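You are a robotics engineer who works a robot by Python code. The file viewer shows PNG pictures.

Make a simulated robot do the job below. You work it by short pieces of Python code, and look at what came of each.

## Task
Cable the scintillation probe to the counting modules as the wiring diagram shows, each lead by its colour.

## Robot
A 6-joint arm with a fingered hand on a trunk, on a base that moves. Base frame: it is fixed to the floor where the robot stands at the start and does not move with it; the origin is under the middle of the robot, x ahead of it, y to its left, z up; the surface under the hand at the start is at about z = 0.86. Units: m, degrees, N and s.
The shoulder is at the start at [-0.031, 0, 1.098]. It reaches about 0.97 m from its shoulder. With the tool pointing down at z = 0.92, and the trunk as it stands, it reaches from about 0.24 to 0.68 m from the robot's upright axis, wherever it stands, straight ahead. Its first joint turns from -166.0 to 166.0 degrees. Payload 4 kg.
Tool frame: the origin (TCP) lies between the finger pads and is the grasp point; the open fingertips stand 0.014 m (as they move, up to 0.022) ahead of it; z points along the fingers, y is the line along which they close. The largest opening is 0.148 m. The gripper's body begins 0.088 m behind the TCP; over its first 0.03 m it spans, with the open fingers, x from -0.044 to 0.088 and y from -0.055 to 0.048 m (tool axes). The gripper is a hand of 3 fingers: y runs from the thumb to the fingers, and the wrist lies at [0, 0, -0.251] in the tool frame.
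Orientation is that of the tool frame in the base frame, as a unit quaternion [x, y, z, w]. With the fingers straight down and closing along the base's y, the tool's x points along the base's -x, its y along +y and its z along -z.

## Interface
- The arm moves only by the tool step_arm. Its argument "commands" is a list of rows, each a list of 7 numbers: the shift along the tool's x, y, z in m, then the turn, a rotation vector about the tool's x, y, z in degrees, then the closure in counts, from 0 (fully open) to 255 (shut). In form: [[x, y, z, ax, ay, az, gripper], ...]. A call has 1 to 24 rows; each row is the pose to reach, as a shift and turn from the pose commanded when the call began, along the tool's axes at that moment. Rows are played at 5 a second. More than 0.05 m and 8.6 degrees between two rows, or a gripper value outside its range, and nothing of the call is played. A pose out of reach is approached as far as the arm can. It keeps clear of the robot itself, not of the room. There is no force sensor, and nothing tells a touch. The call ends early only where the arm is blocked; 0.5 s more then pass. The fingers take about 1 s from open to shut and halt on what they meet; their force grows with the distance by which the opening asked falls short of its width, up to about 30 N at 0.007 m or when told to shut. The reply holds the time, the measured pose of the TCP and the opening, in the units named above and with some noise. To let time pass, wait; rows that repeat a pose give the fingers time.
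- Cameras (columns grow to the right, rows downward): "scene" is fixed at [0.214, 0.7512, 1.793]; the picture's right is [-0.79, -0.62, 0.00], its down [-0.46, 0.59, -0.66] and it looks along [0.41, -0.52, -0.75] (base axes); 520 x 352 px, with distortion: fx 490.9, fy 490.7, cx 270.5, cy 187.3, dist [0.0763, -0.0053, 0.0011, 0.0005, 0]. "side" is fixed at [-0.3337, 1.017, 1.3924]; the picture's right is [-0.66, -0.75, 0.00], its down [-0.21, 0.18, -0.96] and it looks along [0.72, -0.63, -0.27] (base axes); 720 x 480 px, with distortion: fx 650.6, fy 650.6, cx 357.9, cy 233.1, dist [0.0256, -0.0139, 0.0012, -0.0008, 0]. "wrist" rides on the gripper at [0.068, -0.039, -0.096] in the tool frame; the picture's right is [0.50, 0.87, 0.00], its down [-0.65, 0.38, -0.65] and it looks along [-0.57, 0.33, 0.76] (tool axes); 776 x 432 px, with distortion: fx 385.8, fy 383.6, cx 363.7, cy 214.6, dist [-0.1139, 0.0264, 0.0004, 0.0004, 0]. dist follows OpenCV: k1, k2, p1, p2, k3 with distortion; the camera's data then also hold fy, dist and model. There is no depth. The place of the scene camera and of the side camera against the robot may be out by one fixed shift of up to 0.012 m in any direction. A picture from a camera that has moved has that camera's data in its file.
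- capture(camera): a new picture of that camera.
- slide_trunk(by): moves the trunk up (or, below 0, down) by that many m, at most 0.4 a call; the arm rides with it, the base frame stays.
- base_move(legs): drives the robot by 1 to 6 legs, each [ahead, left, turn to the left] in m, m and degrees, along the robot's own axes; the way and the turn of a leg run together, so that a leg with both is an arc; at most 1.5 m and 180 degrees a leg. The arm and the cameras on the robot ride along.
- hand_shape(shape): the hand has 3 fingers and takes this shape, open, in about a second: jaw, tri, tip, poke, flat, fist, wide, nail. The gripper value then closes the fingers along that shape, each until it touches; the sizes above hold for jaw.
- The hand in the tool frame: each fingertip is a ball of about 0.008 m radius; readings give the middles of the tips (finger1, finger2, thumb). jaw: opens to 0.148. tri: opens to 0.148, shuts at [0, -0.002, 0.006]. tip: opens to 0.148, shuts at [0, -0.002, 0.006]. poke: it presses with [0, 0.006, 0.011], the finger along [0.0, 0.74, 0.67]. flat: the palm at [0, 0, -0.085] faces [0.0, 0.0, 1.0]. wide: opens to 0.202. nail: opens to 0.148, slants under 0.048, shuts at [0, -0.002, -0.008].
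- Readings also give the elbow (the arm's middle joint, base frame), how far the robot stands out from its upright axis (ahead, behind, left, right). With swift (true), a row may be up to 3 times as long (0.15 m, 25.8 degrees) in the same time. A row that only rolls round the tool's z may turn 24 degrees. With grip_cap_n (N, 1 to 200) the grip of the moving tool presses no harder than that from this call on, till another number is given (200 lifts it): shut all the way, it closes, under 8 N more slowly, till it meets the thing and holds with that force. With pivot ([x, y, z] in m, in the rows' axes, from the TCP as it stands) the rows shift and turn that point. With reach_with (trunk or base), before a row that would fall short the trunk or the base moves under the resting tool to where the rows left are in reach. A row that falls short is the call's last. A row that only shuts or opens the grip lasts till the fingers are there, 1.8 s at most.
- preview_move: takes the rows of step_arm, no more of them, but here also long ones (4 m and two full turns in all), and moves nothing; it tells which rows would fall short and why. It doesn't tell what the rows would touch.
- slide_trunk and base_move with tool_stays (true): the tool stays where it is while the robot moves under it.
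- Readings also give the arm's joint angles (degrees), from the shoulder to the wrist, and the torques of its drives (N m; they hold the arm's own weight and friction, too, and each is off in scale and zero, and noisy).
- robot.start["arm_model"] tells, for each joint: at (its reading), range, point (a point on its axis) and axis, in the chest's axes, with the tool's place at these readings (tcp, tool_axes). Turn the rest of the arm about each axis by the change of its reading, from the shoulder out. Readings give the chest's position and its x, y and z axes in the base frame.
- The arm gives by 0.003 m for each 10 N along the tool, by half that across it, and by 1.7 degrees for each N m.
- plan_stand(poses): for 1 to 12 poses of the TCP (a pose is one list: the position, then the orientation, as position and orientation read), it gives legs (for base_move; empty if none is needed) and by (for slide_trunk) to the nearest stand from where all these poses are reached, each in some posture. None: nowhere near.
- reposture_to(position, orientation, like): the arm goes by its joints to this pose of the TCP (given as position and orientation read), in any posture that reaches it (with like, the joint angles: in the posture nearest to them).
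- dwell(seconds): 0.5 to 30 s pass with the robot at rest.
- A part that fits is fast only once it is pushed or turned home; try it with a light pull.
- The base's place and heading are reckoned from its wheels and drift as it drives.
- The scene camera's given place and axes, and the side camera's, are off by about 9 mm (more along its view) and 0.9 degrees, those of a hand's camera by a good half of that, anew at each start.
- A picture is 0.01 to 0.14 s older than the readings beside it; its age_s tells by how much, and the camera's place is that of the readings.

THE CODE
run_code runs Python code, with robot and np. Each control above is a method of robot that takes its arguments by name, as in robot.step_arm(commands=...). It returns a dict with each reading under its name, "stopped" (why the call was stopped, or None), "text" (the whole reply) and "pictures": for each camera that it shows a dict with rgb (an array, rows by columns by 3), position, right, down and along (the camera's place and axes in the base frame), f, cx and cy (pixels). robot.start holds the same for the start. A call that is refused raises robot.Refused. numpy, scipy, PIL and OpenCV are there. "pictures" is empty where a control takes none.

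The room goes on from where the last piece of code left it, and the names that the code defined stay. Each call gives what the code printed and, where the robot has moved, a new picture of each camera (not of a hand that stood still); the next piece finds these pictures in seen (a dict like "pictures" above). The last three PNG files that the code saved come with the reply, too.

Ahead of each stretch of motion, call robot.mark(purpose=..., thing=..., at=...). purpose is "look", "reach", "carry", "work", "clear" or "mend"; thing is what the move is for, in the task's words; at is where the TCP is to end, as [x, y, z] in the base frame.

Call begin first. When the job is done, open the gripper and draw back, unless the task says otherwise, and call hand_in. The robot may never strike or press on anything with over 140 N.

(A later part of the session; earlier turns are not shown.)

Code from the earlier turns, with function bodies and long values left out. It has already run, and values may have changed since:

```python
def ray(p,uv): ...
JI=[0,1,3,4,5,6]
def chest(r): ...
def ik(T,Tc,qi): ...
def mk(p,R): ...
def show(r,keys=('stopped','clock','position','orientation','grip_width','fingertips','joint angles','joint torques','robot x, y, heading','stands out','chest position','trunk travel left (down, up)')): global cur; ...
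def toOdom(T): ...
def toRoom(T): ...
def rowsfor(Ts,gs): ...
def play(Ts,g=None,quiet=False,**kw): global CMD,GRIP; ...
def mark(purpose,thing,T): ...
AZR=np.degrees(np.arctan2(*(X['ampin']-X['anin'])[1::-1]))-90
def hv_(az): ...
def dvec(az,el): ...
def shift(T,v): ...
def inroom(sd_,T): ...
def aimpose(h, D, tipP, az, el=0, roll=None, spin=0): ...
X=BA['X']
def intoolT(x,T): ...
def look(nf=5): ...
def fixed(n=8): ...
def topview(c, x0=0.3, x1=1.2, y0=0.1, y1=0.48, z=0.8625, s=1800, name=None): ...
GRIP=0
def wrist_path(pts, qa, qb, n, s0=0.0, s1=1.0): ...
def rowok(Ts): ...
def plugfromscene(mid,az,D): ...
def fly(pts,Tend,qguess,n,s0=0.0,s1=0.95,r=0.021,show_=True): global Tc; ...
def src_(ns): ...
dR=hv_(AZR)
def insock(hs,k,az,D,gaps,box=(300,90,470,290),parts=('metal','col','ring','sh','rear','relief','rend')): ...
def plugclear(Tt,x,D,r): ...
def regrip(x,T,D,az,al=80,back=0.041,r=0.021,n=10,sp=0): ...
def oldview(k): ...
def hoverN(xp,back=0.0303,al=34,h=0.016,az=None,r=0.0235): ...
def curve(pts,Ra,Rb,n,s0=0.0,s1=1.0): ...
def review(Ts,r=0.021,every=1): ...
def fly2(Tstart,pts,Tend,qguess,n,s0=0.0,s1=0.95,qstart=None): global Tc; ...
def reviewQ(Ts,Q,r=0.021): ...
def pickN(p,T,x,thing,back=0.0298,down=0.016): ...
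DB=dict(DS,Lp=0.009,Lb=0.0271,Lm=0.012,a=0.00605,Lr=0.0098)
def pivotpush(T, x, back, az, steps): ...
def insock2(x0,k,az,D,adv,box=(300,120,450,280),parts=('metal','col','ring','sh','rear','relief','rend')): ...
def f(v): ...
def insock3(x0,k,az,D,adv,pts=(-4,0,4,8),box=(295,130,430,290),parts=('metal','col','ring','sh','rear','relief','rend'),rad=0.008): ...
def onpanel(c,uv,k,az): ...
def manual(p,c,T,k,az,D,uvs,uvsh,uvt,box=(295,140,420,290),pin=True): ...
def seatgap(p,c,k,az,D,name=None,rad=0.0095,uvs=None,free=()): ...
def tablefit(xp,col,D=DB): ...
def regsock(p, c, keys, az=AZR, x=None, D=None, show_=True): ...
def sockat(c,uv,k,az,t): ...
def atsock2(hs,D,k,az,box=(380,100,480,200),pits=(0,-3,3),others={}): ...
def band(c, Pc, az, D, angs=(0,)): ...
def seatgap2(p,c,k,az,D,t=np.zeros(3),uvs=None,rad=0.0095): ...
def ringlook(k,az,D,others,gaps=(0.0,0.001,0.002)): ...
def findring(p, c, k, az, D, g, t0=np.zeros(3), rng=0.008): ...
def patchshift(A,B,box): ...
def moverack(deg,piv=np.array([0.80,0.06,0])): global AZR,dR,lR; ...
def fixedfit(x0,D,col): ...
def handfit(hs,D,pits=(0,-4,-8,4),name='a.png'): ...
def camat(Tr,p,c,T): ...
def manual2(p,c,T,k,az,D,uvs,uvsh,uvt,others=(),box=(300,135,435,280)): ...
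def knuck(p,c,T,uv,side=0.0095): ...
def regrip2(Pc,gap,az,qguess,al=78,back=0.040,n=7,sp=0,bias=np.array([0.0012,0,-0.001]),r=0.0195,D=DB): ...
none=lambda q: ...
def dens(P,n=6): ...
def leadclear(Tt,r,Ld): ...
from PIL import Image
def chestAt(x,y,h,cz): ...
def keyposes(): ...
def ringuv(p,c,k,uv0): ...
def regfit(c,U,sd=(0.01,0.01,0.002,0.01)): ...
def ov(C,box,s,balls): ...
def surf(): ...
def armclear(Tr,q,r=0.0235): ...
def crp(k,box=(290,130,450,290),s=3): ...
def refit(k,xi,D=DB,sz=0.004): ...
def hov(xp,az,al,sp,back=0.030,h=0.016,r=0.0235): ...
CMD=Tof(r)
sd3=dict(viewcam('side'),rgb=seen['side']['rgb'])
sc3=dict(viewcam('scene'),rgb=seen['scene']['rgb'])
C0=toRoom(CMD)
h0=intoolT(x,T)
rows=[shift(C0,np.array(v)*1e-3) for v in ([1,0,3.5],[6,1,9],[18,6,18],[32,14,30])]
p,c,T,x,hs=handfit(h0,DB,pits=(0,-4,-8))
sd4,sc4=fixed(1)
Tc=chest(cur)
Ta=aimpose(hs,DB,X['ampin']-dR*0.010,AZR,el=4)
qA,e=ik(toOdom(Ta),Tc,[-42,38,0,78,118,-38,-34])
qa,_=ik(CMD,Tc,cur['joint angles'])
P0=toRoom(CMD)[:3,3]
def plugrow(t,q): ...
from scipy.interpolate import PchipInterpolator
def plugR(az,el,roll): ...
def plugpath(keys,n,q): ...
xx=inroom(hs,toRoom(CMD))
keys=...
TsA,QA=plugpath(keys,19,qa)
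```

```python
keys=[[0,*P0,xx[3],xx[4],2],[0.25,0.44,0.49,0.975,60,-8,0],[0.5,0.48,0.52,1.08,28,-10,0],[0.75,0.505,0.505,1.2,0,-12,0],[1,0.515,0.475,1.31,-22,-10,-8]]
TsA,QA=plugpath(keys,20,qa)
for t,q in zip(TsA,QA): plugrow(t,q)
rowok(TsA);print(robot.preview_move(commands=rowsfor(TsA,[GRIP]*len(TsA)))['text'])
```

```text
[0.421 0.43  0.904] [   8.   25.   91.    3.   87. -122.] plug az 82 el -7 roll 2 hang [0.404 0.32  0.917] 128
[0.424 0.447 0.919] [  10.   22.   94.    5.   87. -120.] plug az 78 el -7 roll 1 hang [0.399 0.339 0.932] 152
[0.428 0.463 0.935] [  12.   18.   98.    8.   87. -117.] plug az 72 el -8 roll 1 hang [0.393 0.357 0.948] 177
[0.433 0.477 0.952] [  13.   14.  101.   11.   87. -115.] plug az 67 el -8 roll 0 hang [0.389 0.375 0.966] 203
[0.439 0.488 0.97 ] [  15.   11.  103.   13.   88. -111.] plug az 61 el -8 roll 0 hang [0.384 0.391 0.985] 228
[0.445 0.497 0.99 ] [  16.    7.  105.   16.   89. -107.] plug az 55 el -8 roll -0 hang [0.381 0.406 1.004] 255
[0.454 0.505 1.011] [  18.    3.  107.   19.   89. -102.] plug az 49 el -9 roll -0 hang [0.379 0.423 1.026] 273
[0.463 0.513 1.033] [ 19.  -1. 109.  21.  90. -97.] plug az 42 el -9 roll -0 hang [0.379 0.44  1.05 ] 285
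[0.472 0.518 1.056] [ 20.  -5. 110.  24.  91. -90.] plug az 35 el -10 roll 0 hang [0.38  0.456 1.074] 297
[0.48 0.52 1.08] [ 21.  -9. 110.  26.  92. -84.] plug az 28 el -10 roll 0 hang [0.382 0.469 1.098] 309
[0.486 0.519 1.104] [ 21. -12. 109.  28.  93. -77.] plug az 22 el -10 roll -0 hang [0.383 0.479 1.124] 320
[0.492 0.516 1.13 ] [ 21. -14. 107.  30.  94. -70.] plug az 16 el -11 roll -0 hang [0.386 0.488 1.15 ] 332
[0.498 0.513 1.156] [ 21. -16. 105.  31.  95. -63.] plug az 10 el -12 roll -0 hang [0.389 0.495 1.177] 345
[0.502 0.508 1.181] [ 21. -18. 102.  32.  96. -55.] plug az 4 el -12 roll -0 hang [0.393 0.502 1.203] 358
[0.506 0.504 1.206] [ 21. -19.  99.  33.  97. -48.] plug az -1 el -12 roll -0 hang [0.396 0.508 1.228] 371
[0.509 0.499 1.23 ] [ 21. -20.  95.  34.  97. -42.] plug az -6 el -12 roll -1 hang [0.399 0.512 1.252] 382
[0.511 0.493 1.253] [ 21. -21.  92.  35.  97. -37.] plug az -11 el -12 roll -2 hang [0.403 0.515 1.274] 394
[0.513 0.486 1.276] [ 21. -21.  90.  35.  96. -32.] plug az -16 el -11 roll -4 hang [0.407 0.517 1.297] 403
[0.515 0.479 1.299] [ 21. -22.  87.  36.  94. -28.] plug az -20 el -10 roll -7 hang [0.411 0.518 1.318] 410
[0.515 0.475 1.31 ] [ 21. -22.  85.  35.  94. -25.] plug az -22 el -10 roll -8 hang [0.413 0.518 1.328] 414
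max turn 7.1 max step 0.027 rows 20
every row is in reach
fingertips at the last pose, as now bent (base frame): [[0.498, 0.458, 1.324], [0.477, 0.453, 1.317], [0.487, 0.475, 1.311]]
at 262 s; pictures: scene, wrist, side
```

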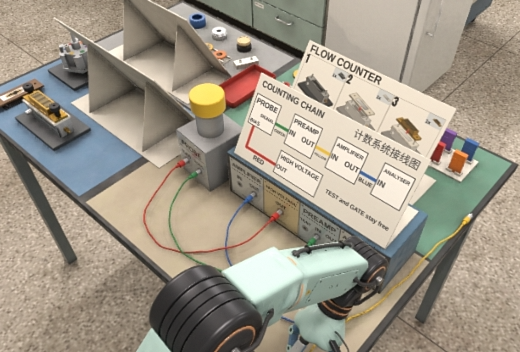

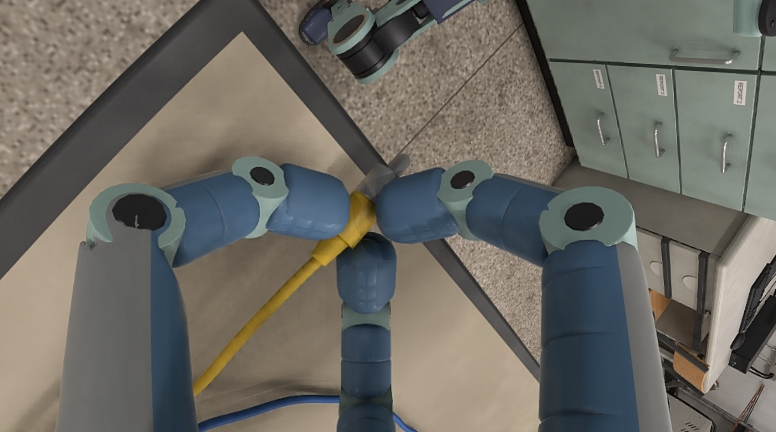

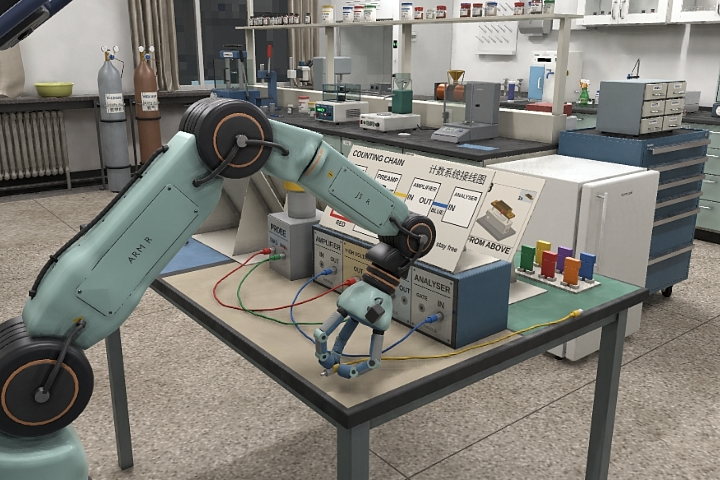

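```python
keys=[[0,*P0,xx[3],xx[4],2],[0.28,0.468,0.495,0.965,66,-7,0],[0.56,0.518,0.525,1.07,36,-8,0],[0.8,0.542,0.515,1.18,6,-10,0],[1,0.548,0.495,1.27,-14,-10,-4]]
TsA,QA=plugpath(keys,18,qa)
for t,q in zip(TsA,QA): plugrow(t,q)
rowok(TsA);tx=robot.preview_move(commands=rowsfor(TsA,[GRIP]*len(TsA)))['text'];print(tx)
if tx.startswith('every row'):
    mark('carry','yellow lead, near plug',toRoom(TsA[-1]));r=play(TsA)
    p,c,T=look(3);sd5,sc5=fixed(2);Image.fromarray(np.hstack([topview(C_,0.28,0.56,0.0,0.48,z=0.864,s=1800) for C_ in (sd5,sc5,c)])).save('b.png')
```

```text
[0.424 0.43  0.902] [   8.   25.   91.    3.   87. -122.] plug az 83 el -7 roll 2 hang [0.41  0.32  0.915] 128
[0.435 0.449 0.914] [   8.   22.   95.    5.   86. -120.] plug az 80 el -7 roll 1 hang [0.414 0.34  0.927] 151
[0.445 0.466 0.928] [   9.   18.   99.    7.   86. -118.] plug az 76 el -7 roll 1 hang [0.417 0.359 0.941] 175
[0.455 0.481 0.944] [   9.   15.  102.   10.   86. -115.] plug az 72 el -7 roll 0 hang [0.419 0.375 0.956] 198
[0.465 0.493 0.961] [  10.   11.  105.   12.   87. -112.] plug az 67 el -7 roll 0 hang [0.421 0.39  0.973] 220
[0.476 0.502 0.979] [  10.    8.  106.   15.   88. -108.] plug az 62 el -7 roll -0 hang [0.423 0.404 0.991] 243
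[0.487 0.51  0.999] [  11.    4.  108.   17.   88. -103.] plug az 56 el -7 roll -0 hang [0.424 0.418 1.012] 269
[0.499 0.518 1.022] [ 12.  -0. 110.  20.  89. -98.] plug az 50 el -7 roll 0 hang [0.426 0.434 1.035] 289
[0.509 0.523 1.045] [ 12.  -4. 111.  23.  90. -92.] plug az 43 el -8 roll -0 hang [0.427 0.448 1.059] 299
[0.518 0.525 1.07 ] [ 13.  -8. 111.  26.  91. -85.] plug az 36 el -8 roll 0 hang [0.427 0.46  1.084] 309
[0.525 0.524 1.095] [ 14. -11. 110.  28.  92. -78.] plug az 29 el -8 roll -0 hang [0.427 0.471 1.11 ] 319
[0.532 0.522 1.122] [ 14. -15. 109.  31.  93. -69.] plug az 21 el -9 roll -0 hang [0.428 0.483 1.139] 332
[0.538 0.519 1.15 ] [ 14. -17. 107.  32.  93. -61.] plug az 14 el -10 roll -0 hang [0.43  0.494 1.168] 346
[0.542 0.515 1.177] [ 15. -20. 104.  33.  93. -52.] plug az 7 el -10 roll -0 hang [0.432 0.504 1.196] 361
[0.544 0.511 1.204] [ 15. -21. 101.  34.  94. -45.] plug az 0 el -10 roll -0 hang [0.434 0.512 1.222] 376
[0.547 0.505 1.23 ] [ 15. -23.  98.  35.  93. -38.] plug az -6 el -10 roll -2 hang [0.436 0.518 1.249] 389
[0.548 0.499 1.257] [ 14. -24.  95.  35.  93. -31.] plug az -11 el -10 roll -3 hang [0.439 0.522 1.275] 402
[0.548 0.495 1.27 ] [ 14. -24.  93.  34.  92. -28.] plug az -14 el -10 roll -4 hang [0.441 0.523 1.288] 408
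max turn 7.7 max step 0.029 rows 18
every row is in reach
fingertips at the last pose, as now bent (base frame): [[0.531, 0.476, 1.284], [0.512, 0.469, 1.276], [0.519, 0.493, 1.272]]
stopped None
clock 266.3
grip_width 0.0131
fingertips [[0.0111, 0.0052, -0.0097], [-0.0106, 0.007, -0.0094], [-0.0003, -0.0142, -0.009]]
joint angles [14.7, -23.6, 0.0, 92.8, 34.6, 92.7, -28.8]
joint torques [-1.04, -6.03, 0.99, -5.74, 0.71, -0.18, -0.09]
chest position [0.4829, 0.851, 1.016]
TCP room [0.5457 0.4956 1.2692] err mm(room axes) [-2.2667  0.5613 -0.8   ] deg [ 0.2026  0.2126 -0.1519]
at 267 s; pictures: scene, wrist, side, b.png
```

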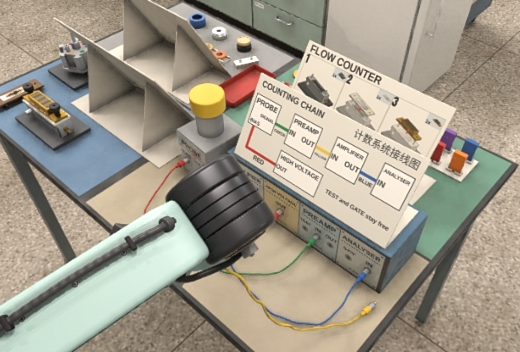

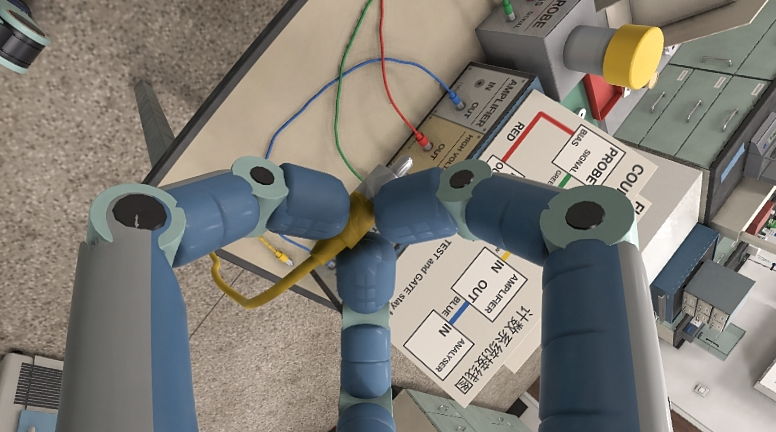

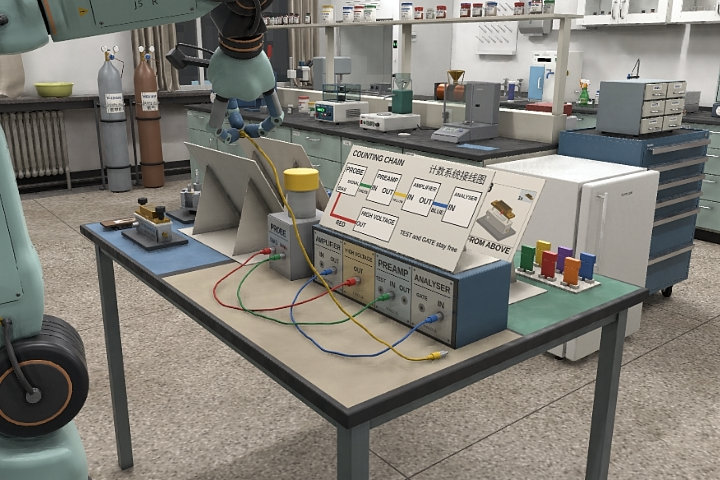

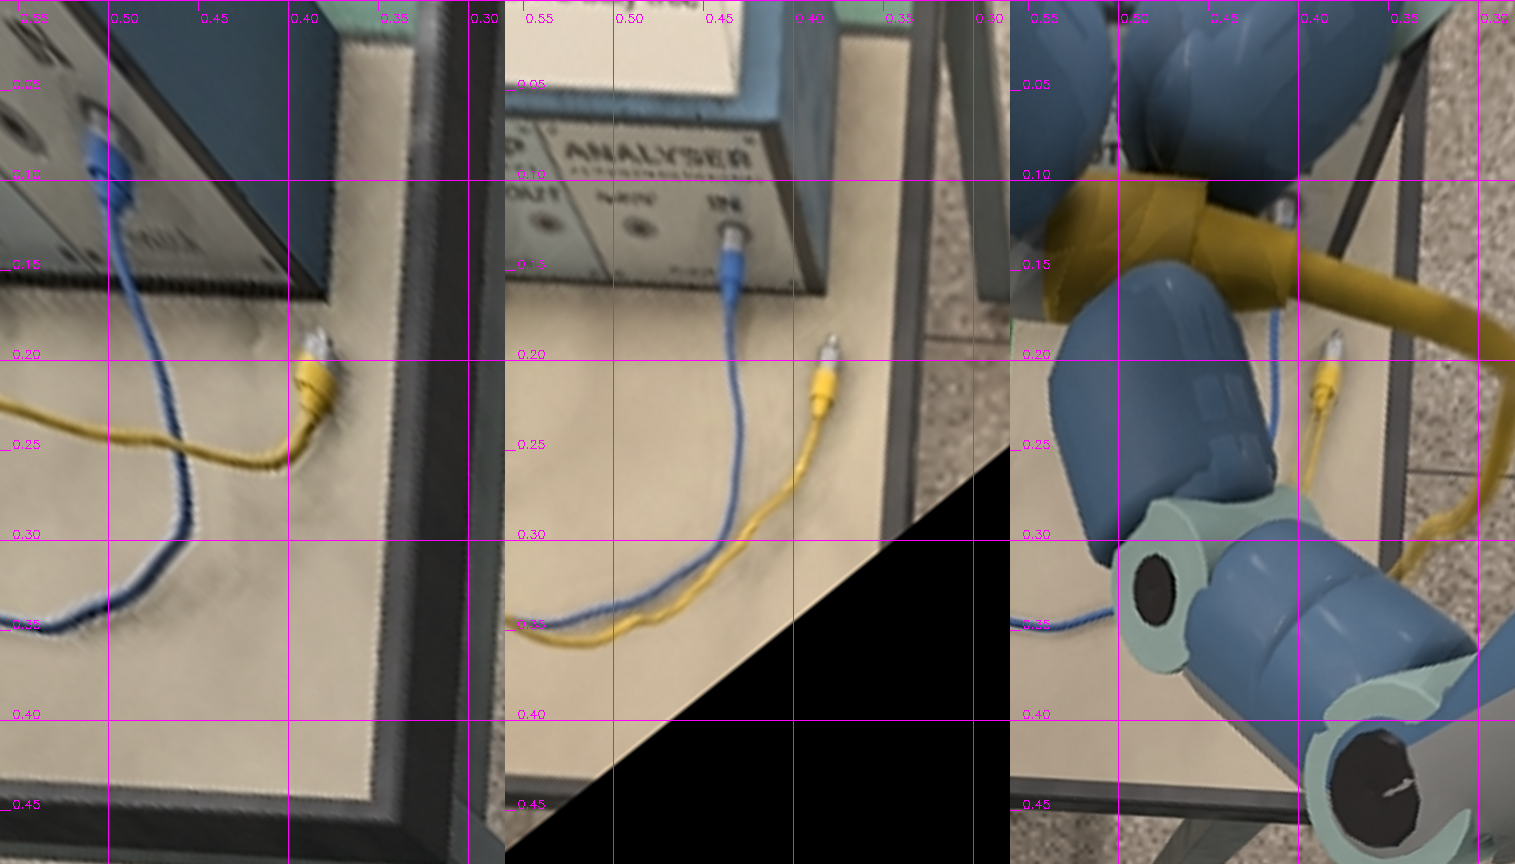

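```python
qa,_=ik(CMD,Tc,cur['joint angles']);P0=toRoom(CMD)[:3,3];xx=inroom(hs,toRoom(CMD));print(xx)
keys=[[0,*P0,xx[3],xx[4],-4],[0.5,0.543,0.505,1.315,-19,-11,-6],[1,0.54,0.512,1.355,-24,-12,-8]]
TsA,QA=plugpath(keys,6,qa)
for t,q in zip(TsA,QA): plugrow(t,q)
rowok(TsA);tx=robot.preview_move(commands=rowsfor(TsA,[GRIP]*len(TsA)))['text'];print(tx)
if tx.startswith('every row'):
    mark('carry','yellow lead, near plug',toRoom(TsA[-1]));r=play(TsA)
    p,c,T=look(3);sd5,sc5=fixed(2);Image.fromarray(np.hstack([topview(C_,0.28,0.56,0.0,0.48,z=0.864,s=1800) for C_ in (sd5,sc5,c)])).save('b.png')
```

```text
[  0.5622   0.4927   1.2661 -14.     -10.    ]
[0.547 0.497 1.279] [ 14. -24.  92.  34.  93. -26.] plug az -15 el -10 roll -4 hang [0.44  0.527 1.298] 415
[0.545 0.501 1.298] [ 15. -25.  89.  34.  94. -24.] plug az -17 el -11 roll -5 hang [0.439 0.535 1.317] 429
[0.543 0.505 1.315] [ 15. -25.  86.  33.  96. -21.] plug az -19 el -11 roll -6 hang [0.439 0.542 1.335] 442
[0.542 0.508 1.332] [ 15. -25.  83.  32.  97. -18.] plug az -21 el -11 roll -7 hang [0.439 0.549 1.352] 454
[0.54  0.511 1.347] [ 14. -25.  80.  31.  98. -16.] plug az -23 el -12 roll -8 hang [0.44  0.555 1.369] 465
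[0.54  0.512 1.355] [ 14. -25.  78.  30.  99. -14.] plug az -24 el -12 roll -8 hang [0.44  0.558 1.377] 471
max turn 2.1 max step 0.019 rows 6
every row is in reach
fingertips at the last pose, as now bent (base frame): [[0.525, 0.494, 1.37], [0.504, 0.489, 1.362], [0.514, 0.511, 1.357]]
stopped None
clock 268.8
grip_width 0.0133
fingertips [[0.0111, 0.0052, -0.0097], [-0.0106, 0.0067, -0.0087], [-0.0003, -0.0142, -0.009]]
joint angles [15.0, -24.8, 0.0, 78.0, 31.0, 98.9, -15.2]
joint torques [-1.19, -4.43, 1.06, -5.33, 0.59, -0.23, -0.09]
chest position [0.4829, 0.8511, 1.016]
TCP room [0.5377 0.5114 1.3557] err mm(room axes) [-2.333  -0.5946  0.7   ] deg [ 0.088   0.121  -0.2861]
at 269 s; pictures: scene, wrist, side, b.png
```

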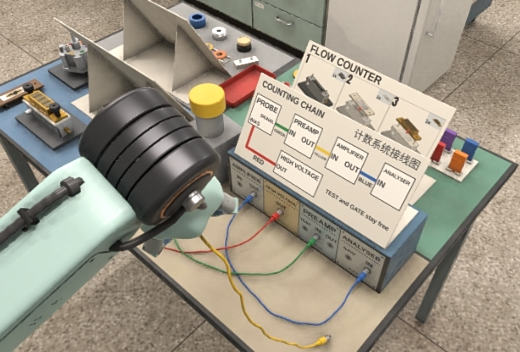

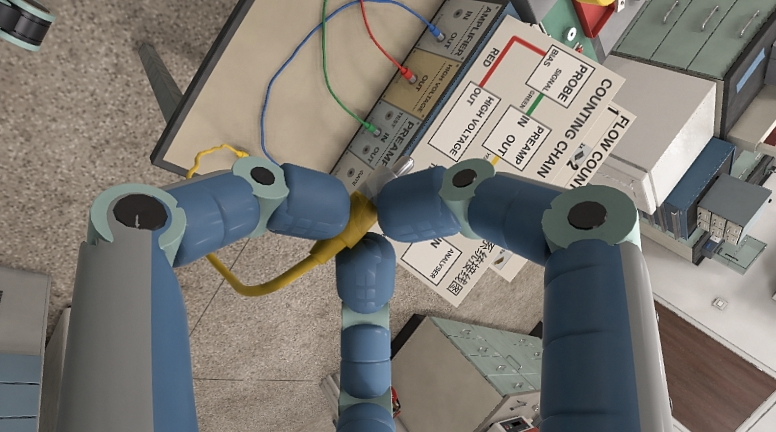

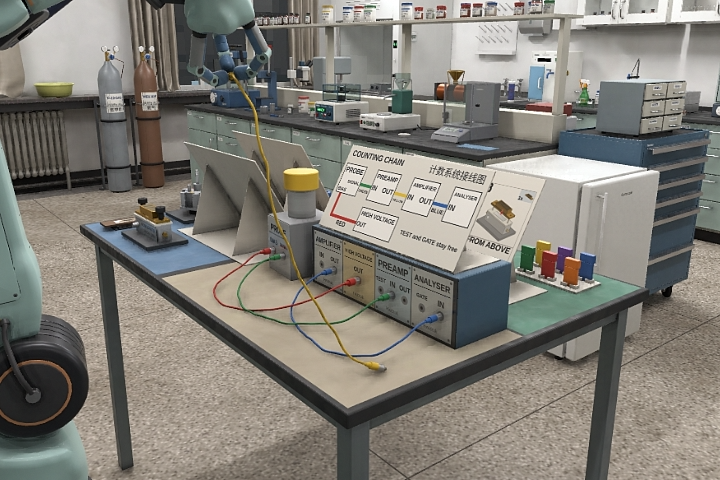

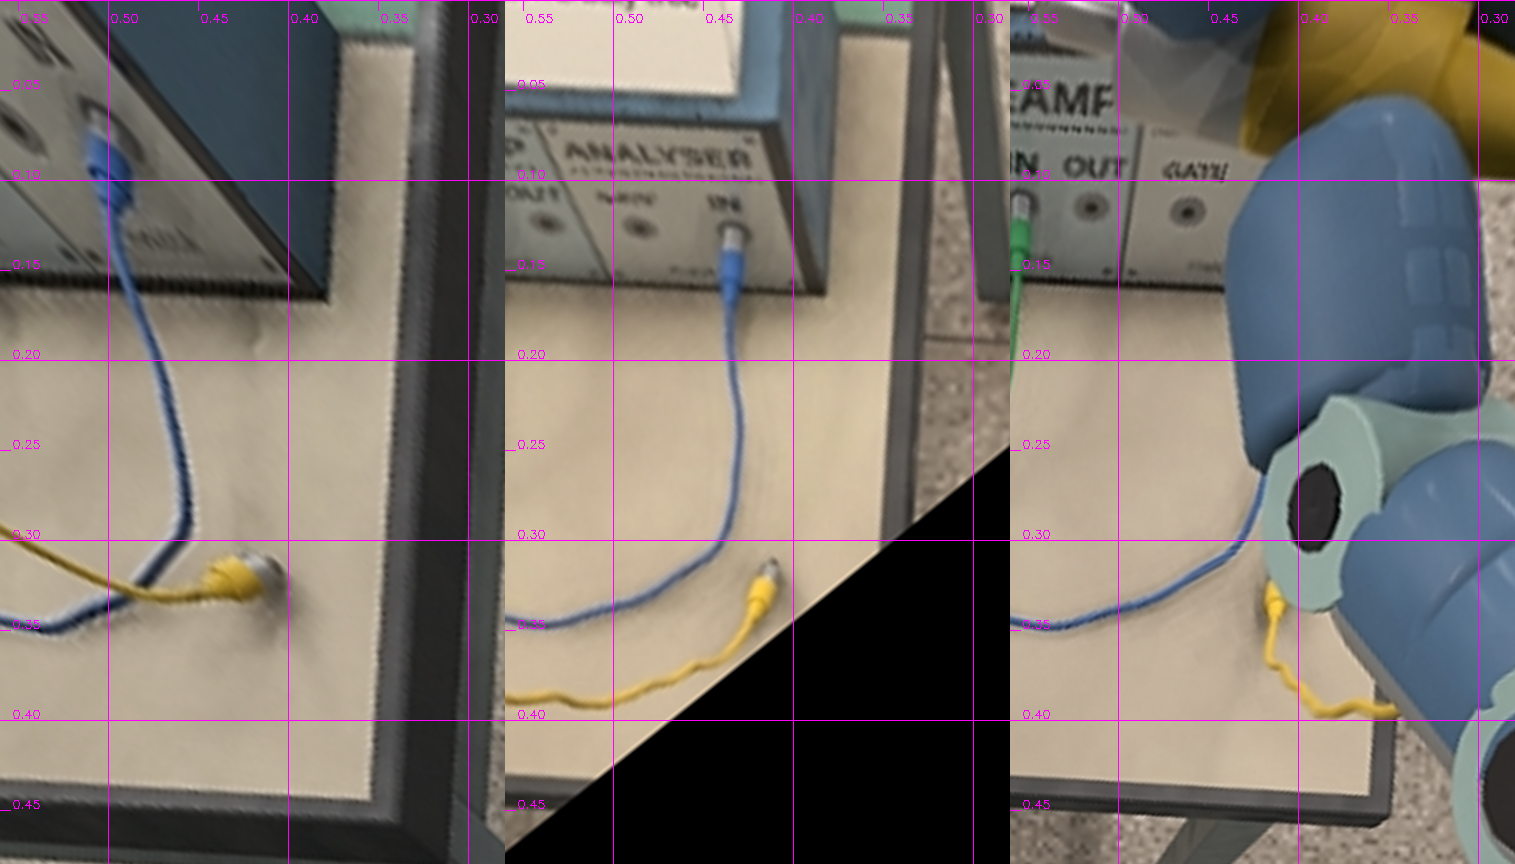

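```python
p,c,T,x,hs=handfit(hs,DB,pits=(0,3,6))
qa,_=ik(CMD,Tc,cur['joint angles']);P0=toRoom(CMD)[:3,3];xx=inroom(hs,toRoom(CMD));print(xx)
Ta=aimpose(hs,DB,X['ampin']-dR*0.010,AZR,el=4)
Ttop=mk([0.54,0.524,1.376],toRoom(CMD)[:3,:3]);qt,_=ik(toOdom(Ttop),Tc,qa)
TsB,QB=fly2(Ttop,[[0.63,0.475,1.30],[0.72,0.39,1.17],[0.78,0.28,1.02],Ta[:3,3]-dR*0.03+[0,0,0.018]],Ta,[-38,34,0,82,111,-36,-29],24,0,0.93,qstart=qt)
for t,q in zip(TsB,QB): plugrow(t,q)
rowok([toOdom(Ttop)]+TsB)
```

```text
[58, 58, 56, 56, 52, 49, 49, 47, 44] [  0.5509   0.5076   1.3498 -23.9971  -8.1645]
f1 along -10.9 left 3.2 up 16.2 radial 16.5 ang 79
f2 along -24.9 left -10.6 up 6.8 radial 12.6 ang 147
th along -25.7 left 12.1 up 1.7 radial 12.2 ang 8
(array([0.0099, 0.0043, 0.01  ]), array([0.6978, 0.3733, 0.6114])) 37.68855880599441
[  0.5533   0.5066   1.3514 -24.3733  -8.1838]
[0.55  0.519 1.369] [ 15. -26.  77.  34. 100. -14.] plug az -24 el -6 roll -9 hang [0.448 0.565 1.379] 484
[0.572 0.509 1.353] [ 13. -28.  84.  38.  93. -15.] plug az -22 el -0 roll -9 hang [0.468 0.552 1.352] 466
[0.593 0.498 1.336] [ 11. -29.  91.  42.  87. -16.] plug az -22 el 5 roll -9 hang [0.489 0.54  1.324] 448
[0.612 0.487 1.318] [  8. -29.  97.  46.  80. -18.] plug az -22 el 10 roll -7 hang [0.51  0.528 1.297] 429
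[0.63  0.475 1.3  ] [  6. -30. 103.  50.  74. -19.] plug az -23 el 15 roll -6 hang [0.531 0.518 1.269] 409
[0.646 0.463 1.281] [  3. -29. 108.  55.  67. -20.] plug az -25 el 19 roll -4 hang [0.551 0.508 1.243] 389
[0.662 0.45  1.261] [ -1. -28. 113.  59.  61. -21.] plug az -28 el 23 roll -1 hang [0.571 0.499 1.217] 368
[0.677 0.437 1.24 ] [ -4. -27. 116.  63.  54. -23.] plug az -31 el 25 roll 2 hang [0.591 0.49  1.192] 347
[0.692 0.423 1.219] [ -8. -25. 119.  67.  48. -24.] plug az -35 el 26 roll 5 hang [0.61  0.481 1.168] 326
[0.705 0.409 1.198] [-11. -23. 121.  71.  41. -25.] plug az -39 el 27 roll 8 hang [0.628 0.473 1.146] 307
[0.717 0.394 1.176] [-15. -20. 123.  76.  35. -26.] plug az -44 el 27 roll 10 hang [0.645 0.464 1.125] 288
[0.728 0.379 1.155] [-18. -17. 123.  80.  28. -27.] plug az -48 el 26 roll 12 hang [0.661 0.455 1.105] 271
[0.738 0.364 1.133] [-21. -14. 123.  84.  22. -29.] plug az -52 el 24 roll 13 hang [0.676 0.445 1.086] 255
[0.747 0.348 1.111] [-24. -11. 122.  88.  15. -30.] plug az -56 el 22 roll 13 hang [0.691 0.435 1.068] 240
[0.756 0.332 1.089] [-27.  -7. 121.  92.   9. -31.] plug az -60 el 20 roll 13 hang [0.705 0.424 1.05 ] 226
[0.765 0.316 1.067] [-30.  -3. 118.  97.   2. -32.] plug az -64 el 17 roll 12 hang [0.719 0.413 1.032] 215
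[0.772 0.299 1.045] [-32.   2. 115. 101.  -4. -34.] plug az -68 el 15 roll 11 hang [0.733 0.4   1.015] 205
[0.779 0.282 1.023] [-34.   6. 111. 105. -11. -35.] plug az -72 el 12 roll 9 hang [0.747 0.387 0.998] 197
[0.786 0.265 1.   ] [-36.  12. 106. 109. -17. -36.] plug az -77 el 10 roll 7 hang [0.761 0.373 0.981] 193
[0.793 0.248 0.977] [-38.  17. 100. 113. -24. -37.] plug az -81 el 7 roll 5 hang [0.777 0.359 0.962] 191
[0.799 0.231 0.955] [-39.  23.  94. 117. -30. -39.] plug az -86 el 5 roll 3 hang [0.792 0.342 0.944] 192
[0.802 0.211 0.936] [-39.  29.  86. 121. -36. -40.] plug az -91 el 3 roll 2 hang [0.804 0.323 0.928] 191
[0.801 0.188 0.92 ] [-37.  32.  82. 121. -36. -40.] plug az -92 el 4 roll 2 hang [0.806 0.3   0.911] 184
[0.801 0.176 0.914] [-37.  34.  80. 121. -36. -40.] plug az -93 el 4 roll 2 hang [0.807 0.288 0.904] 179
max turn 5.9 max step 0.029 rows 25
at 270 s; pictures: a.png
```

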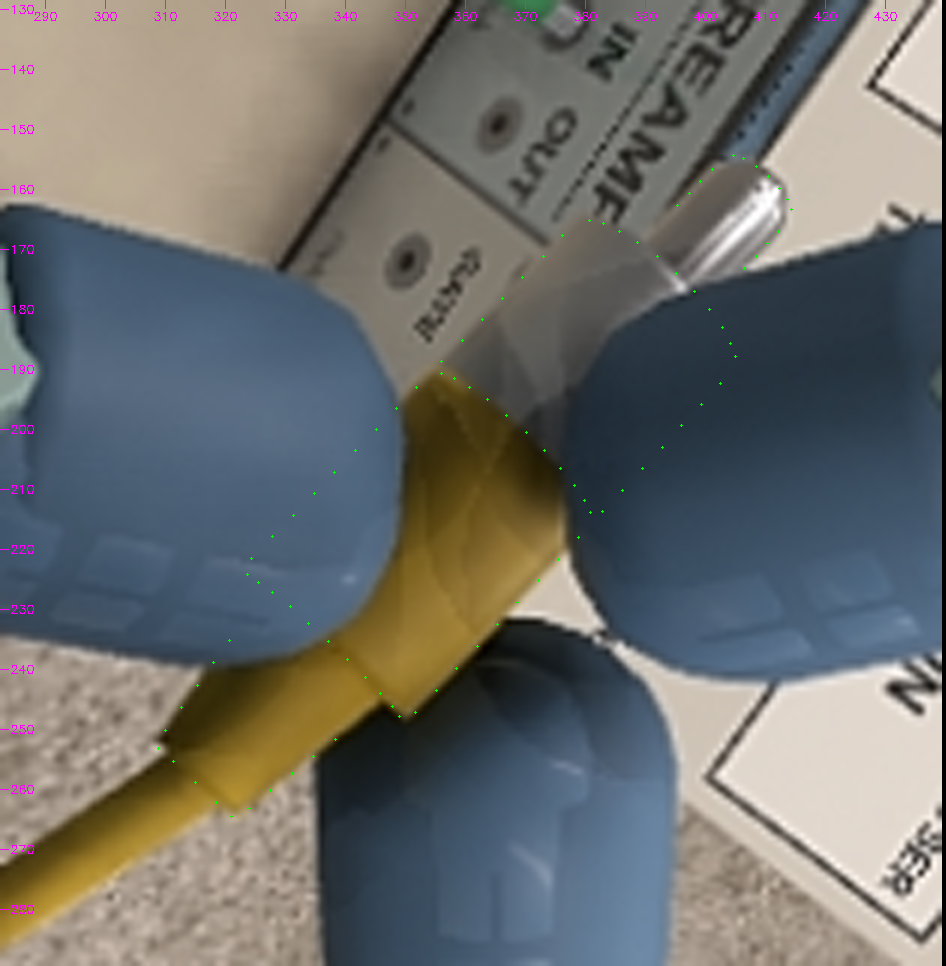

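```python
Ttop=mk([0.541,0.523,1.381],toRoom(CMD)[:3,:3]);qt,_=ik(toOdom(Ttop),Tc,qa)
TsB,QB=fly2(Ttop,[[0.61,0.503,1.358],[0.69,0.462,1.315],[0.755,0.385,1.21],[0.79,0.28,1.04],Ta[:3,3]-dR*0.03+[0,0,0.018]],Ta,[-38,34,0,82,111,-36,-29],25,0.03,0.93,qstart=qt)
pre_=[toOdom(mk([0.5405,0.517,1.368],Ttop[:3,:3])),toOdom(Ttop)]
for t,q in zip(TsB,QB): plugrow(t,q)
rowok(pre_+TsB);n1=8
tx=robot.preview_move(commands=rowsfor((pre_+TsB)[:24],[GRIP]*24))['text'];print(tx)
if tx.startswith('every row'):
    mark('carry','yellow lead, near plug',Ta);r=play(pre_+TsB[:n1])
    p,c,T=look(2);sd5,sc5=fixed(1);Image.fromarray(np.hstack([topview(C_,0.30,0.62,0.15,0.48,z=0.864,s=1800) for C_ in (sd5,sc5,c)])).save('b.png')
```

```text
[0.553 0.52  1.378] [ 12. -23.  72.  32. 103. -13.] plug az -21 el -8 roll -8 hang [0.449 0.56  1.391] 488
[0.58  0.513 1.369] [  8. -24.  76.  35.  99. -13.] plug az -17 el -3 roll -8 hang [0.473 0.547 1.374] 476
[0.606 0.504 1.36 ] [  6. -25.  82.  39.  92. -15.] plug az -15 el 3 roll -9 hang [0.498 0.535 1.353] 463
[0.631 0.495 1.349] [  3. -26.  88.  43.  86. -16.] plug az -14 el 8 roll -9 hang [0.524 0.522 1.332] 448
[0.656 0.483 1.337] [ -1. -26.  93.  47.  79. -17.] plug az -14 el 14 roll -8 hang [0.551 0.509 1.31 ] 430
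[0.679 0.47  1.324] [ -4. -25.  97.  51.  73. -19.] plug az -15 el 18 roll -7 hang [0.576 0.497 1.287] 411
[0.696 0.457 1.309] [ -6. -25. 102.  56.  66. -20.] plug az -17 el 23 roll -5 hang [0.598 0.487 1.264] 392
[0.712 0.442 1.291] [ -9. -24. 106.  60.  60. -21.] plug az -20 el 26 roll -2 hang [0.618 0.478 1.24 ] 371
[0.727 0.427 1.27 ] [-12. -22. 110.  64.  53. -22.] plug az -25 el 28 roll 1 hang [0.638 0.468 1.216] 351
[0.739 0.411 1.248] [-14. -20. 113.  68.  47. -24.] plug az -29 el 29 roll 4 hang [0.655 0.459 1.191] 330
[0.75  0.395 1.225] [-17. -18. 115.  72.  40. -25.] plug az -35 el 30 roll 7 hang [0.671 0.451 1.168] 311
[0.757 0.38  1.202] [-20. -16. 117.  76.  34. -26.] plug az -40 el 29 roll 10 hang [0.684 0.443 1.146] 294
[0.764 0.365 1.179] [-22. -14. 118.  80.  27. -27.] plug az -45 el 28 roll 12 hang [0.696 0.435 1.125] 277
[0.77  0.35  1.155] [-25. -11. 118.  85.  21. -29.] plug az -50 el 27 roll 13 hang [0.707 0.428 1.104] 261
[0.775 0.335 1.131] [-27.  -8. 118.  89.  15. -30.] plug az -55 el 24 roll 13 hang [0.717 0.419 1.083] 245
[0.78  0.321 1.106] [-29.  -5. 117.  93.   8. -31.] plug az -59 el 22 roll 13 hang [0.728 0.411 1.063] 231
[0.784 0.306 1.081] [-32.  -1. 115.  97.   2. -32.] plug az -64 el 19 roll 13 hang [0.738 0.401 1.044] 219
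[0.788 0.291 1.057] [-34.   3. 112. 101.  -5. -34.] plug az -68 el 16 roll 11 hang [0.748 0.391 1.024] 208
[0.791 0.275 1.032] [-35.   7. 109. 105. -11. -35.] plug az -72 el 13 roll 10 hang [0.759 0.379 1.005] 200
[0.795 0.26  1.007] [-37.  12. 105. 109. -18. -36.] plug az -77 el 10 roll 8 hang [0.77  0.368 0.986] 195
[0.798 0.245 0.981] [-38.  18.  99. 114. -24. -37.] plug az -81 el 7 roll 5 hang [0.782 0.355 0.965] 193
[0.801 0.229 0.957] [-39.  23.  93. 118. -31. -39.] plug az -86 el 5 roll 3 hang [0.794 0.341 0.946] 192
[0.802 0.211 0.936] [-39.  29.  86. 121. -36. -40.] plug az -91 el 3 roll 2 hang [0.804 0.323 0.928] 191
[0.801 0.188 0.92 ] [-37.  32.  82. 121. -36. -40.] plug az -92 el 4 roll 2 hang [0.806 0.3   0.911] 184
[0.801 0.176 0.914] [-37.  34.  80. 121. -36. -40.] plug az -93 el 4 roll 2 hang [0.807 0.288 0.904] 179
max turn 6.2 max step 0.030 rows 27
every row is in reach
fingertips at the last pose, as now bent (base frame): [[0.762, 0.194, 0.972], [0.752, 0.208, 0.959], [0.776, 0.208, 0.959]]
stopped None
clock 272.2
grip_width 0.0129
fingertips [[0.0099, 0.0058, -0.0099], [-0.0112, 0.0069, -0.0097], [-0.0003, -0.0142, -0.009]]
joint angles [-8.0, -23.9, 0.0, 105.9, 59.9, 61.0, -21.1]
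joint torques [-1.2, -6.47, 1.05, -6.71, 0.93, -0.24, 0.0]
chest position [0.4829, 0.8509, 1.016]
TCP room [0.7091 0.4432 1.2931] err mm(room axes) [-3.2087  0.9135  2.5561] deg [ 0.0553 -0.0321  0.095 ]
at 272 s; pictures: scene, wrist, side, b.png
```

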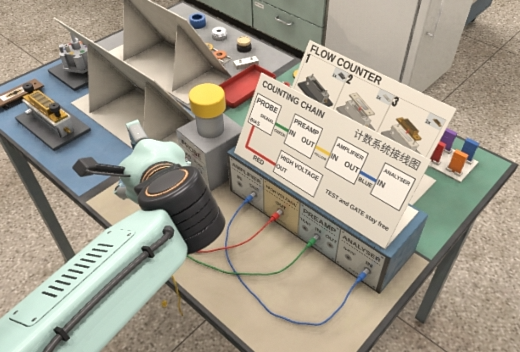

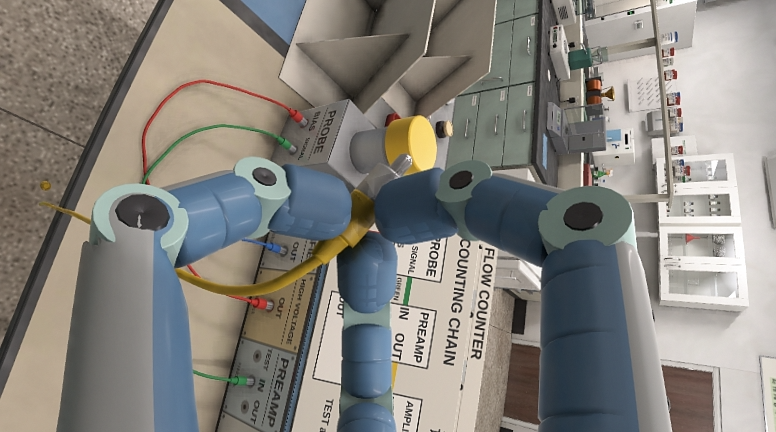

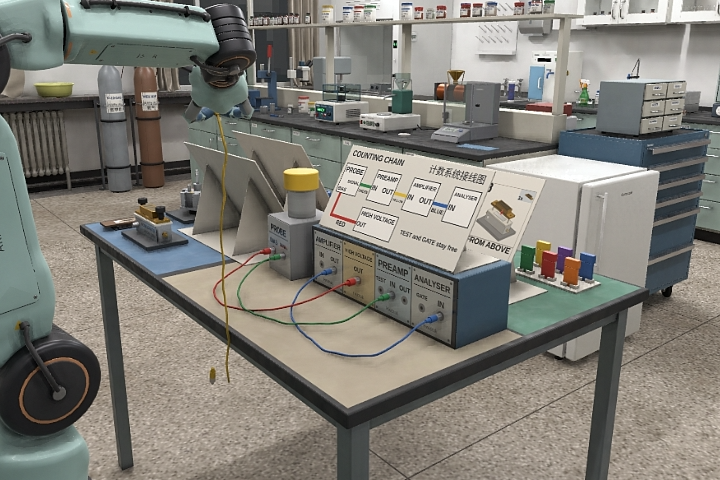

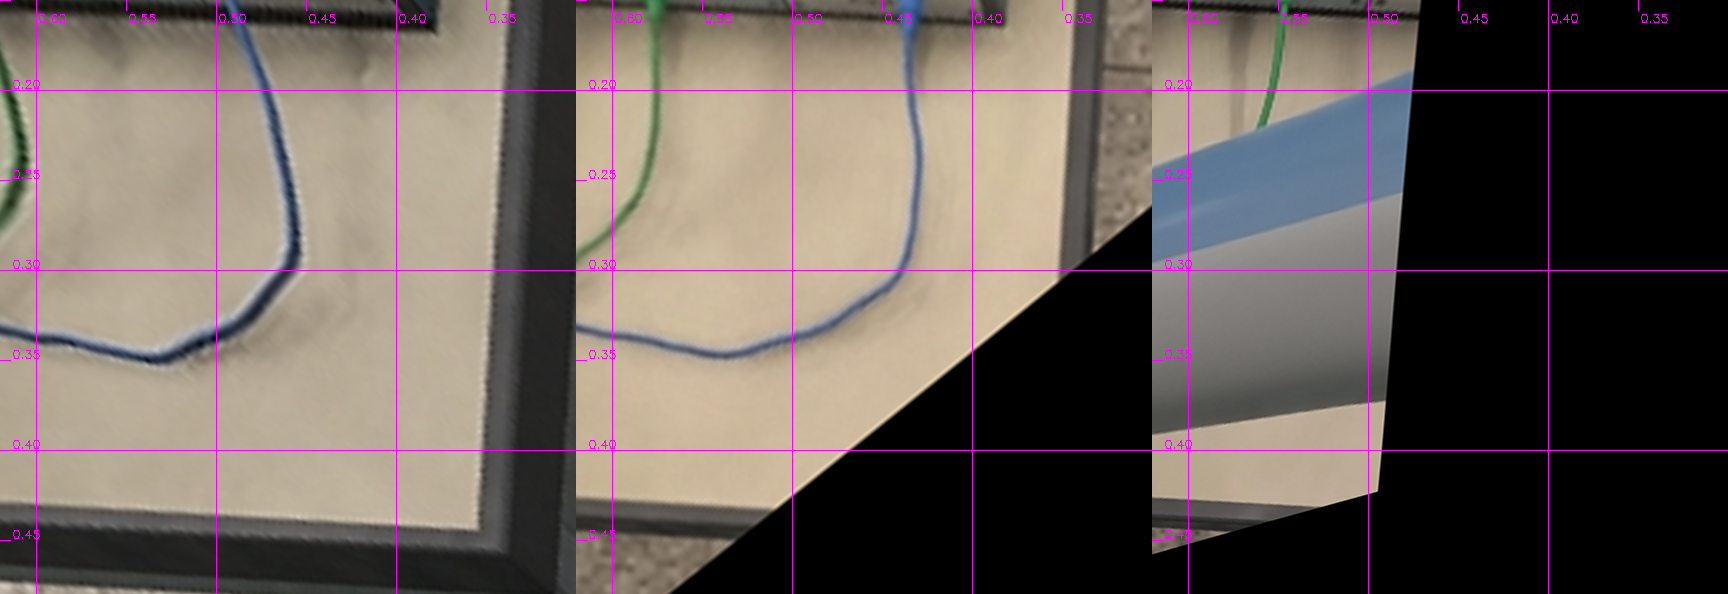

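```python
import time
ims=[]
for i in range(5):
    r_=robot.capture(camera='side');im=r_['pictures']['side']['rgb'];print(r_.get('clock'),r_['pictures']['side'].get('age_s'));ims.append(np.array(Image.fromarray(im).crop((130,90,330,450)).resize((400,720),Image.LANCZOS)));time.sleep(0.2)
Image.fromarray(np.hstack(ims)).save('a.png')
```

```text
None 0.052
None 0.065
None 0.069
None 0.062
None 0.065
at 276 s; pictures: a.png
```

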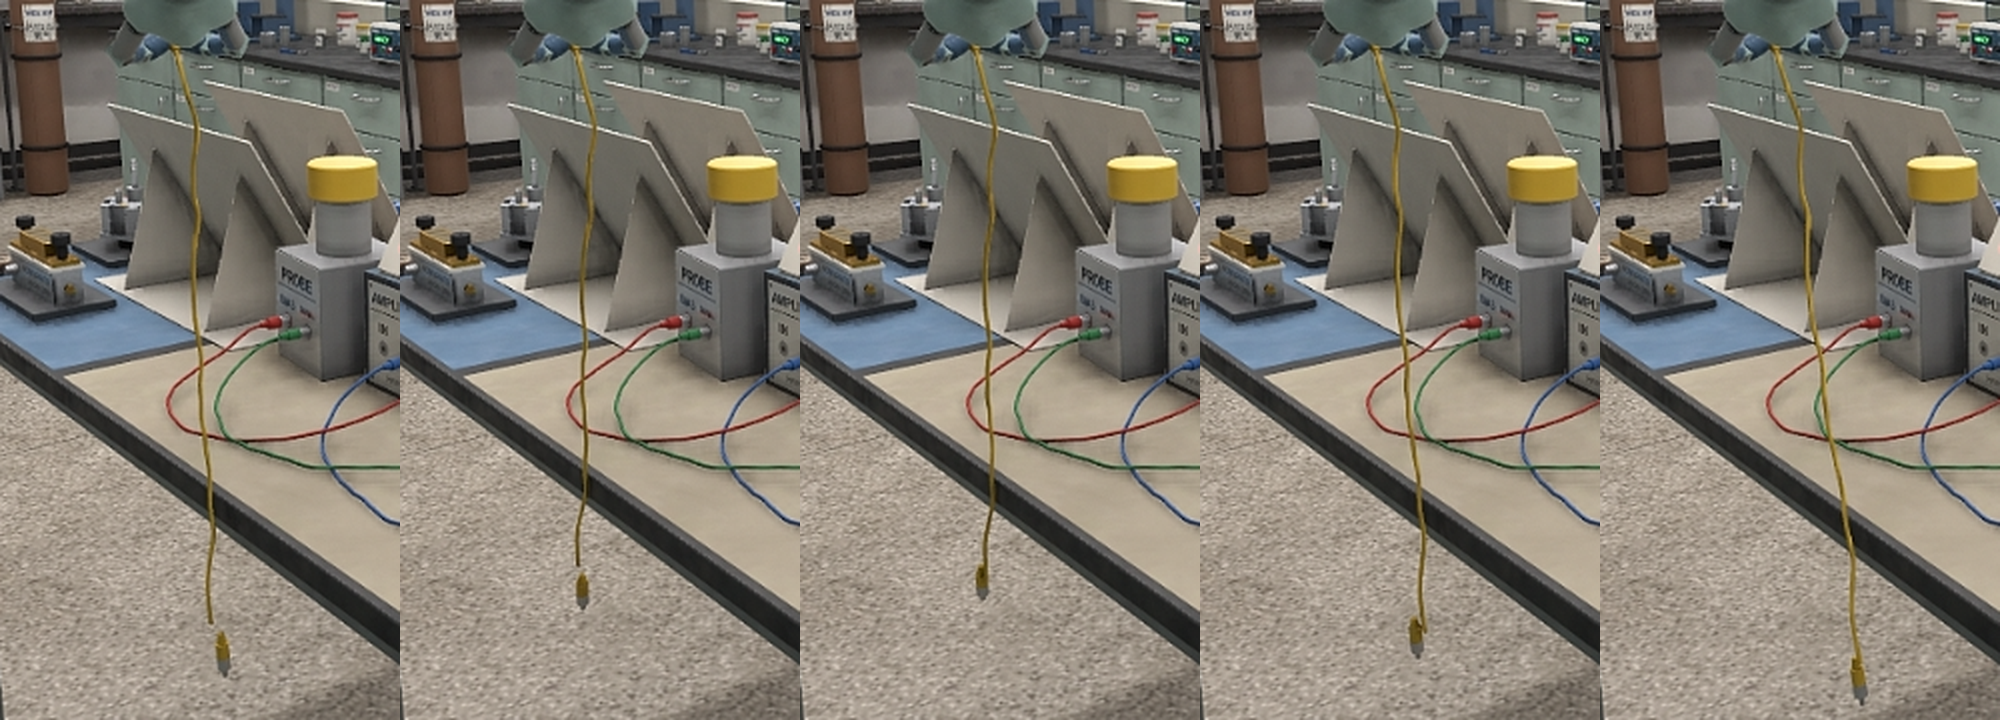

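```python
for uv in ((241.5,426),(221,394),(221,389),(239,417.5),(260,441)):
    d_=ray(sd5,np.array(uv,float));P=sd5['position']+d_*(0.462-sd5['position'][1])/d_[1];print(np.round(P,3),round(np.linalg.norm(P-[0.66,0.462,1.27]),3))
qa,_=ik(CMD,Tc,cur['joint angles']);P0=toRoom(CMD)[:3,3];xx=inroom(hs,toRoom(CMD));print(xx)
keys=[[0,*P0,xx[3],xx[4],-2],[0.35,0.65,0.375,1.31,-32,28,0],[0.7,0.555,0.355,1.35,-48,30,0],[1,0.495,0.355,1.39,-60,30,0]]
TsA,QA=plugpath(keys,16,qa)
for t,q in zip(TsA,QA): plugrow(t,q)
rowok(TsA)
for P_,az_ in (([0.46,0.35,1.48],-65),([0.43,0.345,1.47],-65)):
    print(ik(toOdom(mk(P_,plugR(az_,30,0))),Tc,QA[-1]))
```

```text
[0.642 0.462 0.703] 0.568
[0.714 0.462 0.739] 0.534
[0.713 0.462 0.751] 0.522
[0.649 0.462 0.717] 0.553
[0.579 0.462 0.702] 0.574
[  0.7255   0.4382   1.2957 -20.2511  25.8677]
[0.708 0.434 1.292] [ -8. -23. 105.  60.  60. -21.] plug az -21 el 26 roll -2 hang [0.615 0.471 1.241] 364
[0.698 0.417 1.294] [ -6. -21. 104.  61.  61. -21.] plug az -23 el 26 roll -1 hang [0.606 0.458 1.243] 352
[0.686 0.403 1.298] [ -3. -20. 102.  62.  61. -21.] plug az -25 el 27 roll -1 hang [0.597 0.446 1.246] 342
[0.674 0.39  1.302] [ -1. -19. 101.  63.  61. -20.] plug az -28 el 27 roll -0 hang [0.586 0.437 1.249] 334
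[0.661 0.38  1.306] [  1. -19. 100.  63.  62. -20.] plug az -30 el 28 roll -0 hang [0.575 0.431 1.253] 330
[0.646 0.374 1.311] [  3. -19. 100.  64.  61. -19.] plug az -33 el 28 roll 0 hang [0.564 0.427 1.257] 327
[0.629 0.368 1.317] [  6. -19.  99.  64.  61. -18.] plug az -36 el 29 roll -0 hang [0.55  0.425 1.263] 326
[0.611 0.363 1.325] [  9. -20.  99.  65.  61. -18.] plug az -39 el 29 roll -0 hang [0.535 0.424 1.269] 326
[0.591 0.359 1.333] [ 12. -20.  98.  66.  62. -17.] plug az -42 el 30 roll 0 hang [0.519 0.424 1.276] 328
[0.572 0.356 1.342] [ 14. -21.  98.  66.  62. -15.] plug az -45 el 30 roll -0 hang [0.504 0.425 1.284] 331
[0.555 0.355 1.35 ] [ 17. -21.  97.  65.  62. -14.] plug az -48 el 30 roll -0 hang [0.491 0.427 1.293] 335
[0.54  0.355 1.358] [ 19. -22.  96.  65.  62. -12.] plug az -51 el 30 roll -0 hang [0.48  0.43  1.301] 340
[0.526 0.355 1.367] [ 21. -22.  95.  64.  62. -10.] plug az -54 el 30 roll -0 hang [0.469 0.433 1.31 ] 345
[0.513 0.355 1.376] [ 23. -22.  94.  63.  62.  -7.] plug az -56 el 30 roll -0 hang [0.46  0.436 1.319] 351
[0.501 0.355 1.385] [ 25. -22.  92.  62.  62.  -5.] plug az -59 el 30 roll -0 hang [0.451 0.438 1.328] 357
[0.495 0.355 1.39 ] [ 25. -22.  92.  62.  61.  -4.] plug az -60 el 30 roll -0 hang [0.447 0.439 1.333] 360
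max turn 3.2 max step 0.022 rows 16
(array([ 32.4224, -15.5429,   0.    ,  69.0273,  57.9271,  70.914 ,  10.3189]), np.float64(1.7465729720352594e-05))
(array([ 38.0669, -13.409 ,   0.    ,  69.2774,  62.5814,  73.7315,   5.7507]), np.float64(1.721698505965e-05))
at 276 s; pictures: none, as the robot has not moved
```

```python
keys=[[0,*P0,xx[3],xx[4],-2],[0.35,0.655,0.37,1.305,-32,28,0],[0.7,0.56,0.35,1.335,-48,30,0],[1,0.50,0.348,1.37,-60,30,0]]
TsA,QA=plugpath(keys,16,qa);tx=robot.preview_move(commands=rowsfor(TsA,[GRIP]*len(TsA)))['text'];print(tx)
def film(n=4,dt=0.25,box=(200,40,440,450),s=2):
    ims=[]
    for i in range(n):
        im=robot.capture(camera='side')['pictures']['side']['rgb'];ims.append(np.array(Image.fromarray(im).crop(box).resize(((box[2]-box[0])*s,(box[3]-box[1])*s),Image.LANCZOS)))
        if i<n-1: time.sleep(dt)
    Image.fromarray(np.hstack(ims)).save('a.png')
if tx.startswith('every row'):
    mark('mend','yellow lead, far plug',toRoom(TsA[-1]));r=play(TsA);film(3)
```

```text
every row is in reach
fingertips at the last pose, as now bent (base frame): [[0.467, 0.336, 1.384], [0.454, 0.337, 1.368], [0.476, 0.348, 1.366]]
stopped None
clock 281.9
grip_width 0.0124
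fingertips [[0.0104, 0.0062, -0.0085], [-0.0109, 0.0066, -0.0082], [-0.0003, -0.0142, -0.009]]
joint angles [23.3, -22.3, 0.0, 95.1, 62.9, 58.2, -7.0]
joint torques [-1.57, -7.17, 1.09, -6.41, 0.82, -0.38, 0.0]
chest position [0.4828, 0.8509, 1.016]
TCP room [0.4981 0.3457 1.3689] err mm(room axes) [-1.8523 -2.2677 -1.1   ] deg [0.1038 0.2233 0.0312]
at 283 s; pictures: scene, wrist, side, a.png
```

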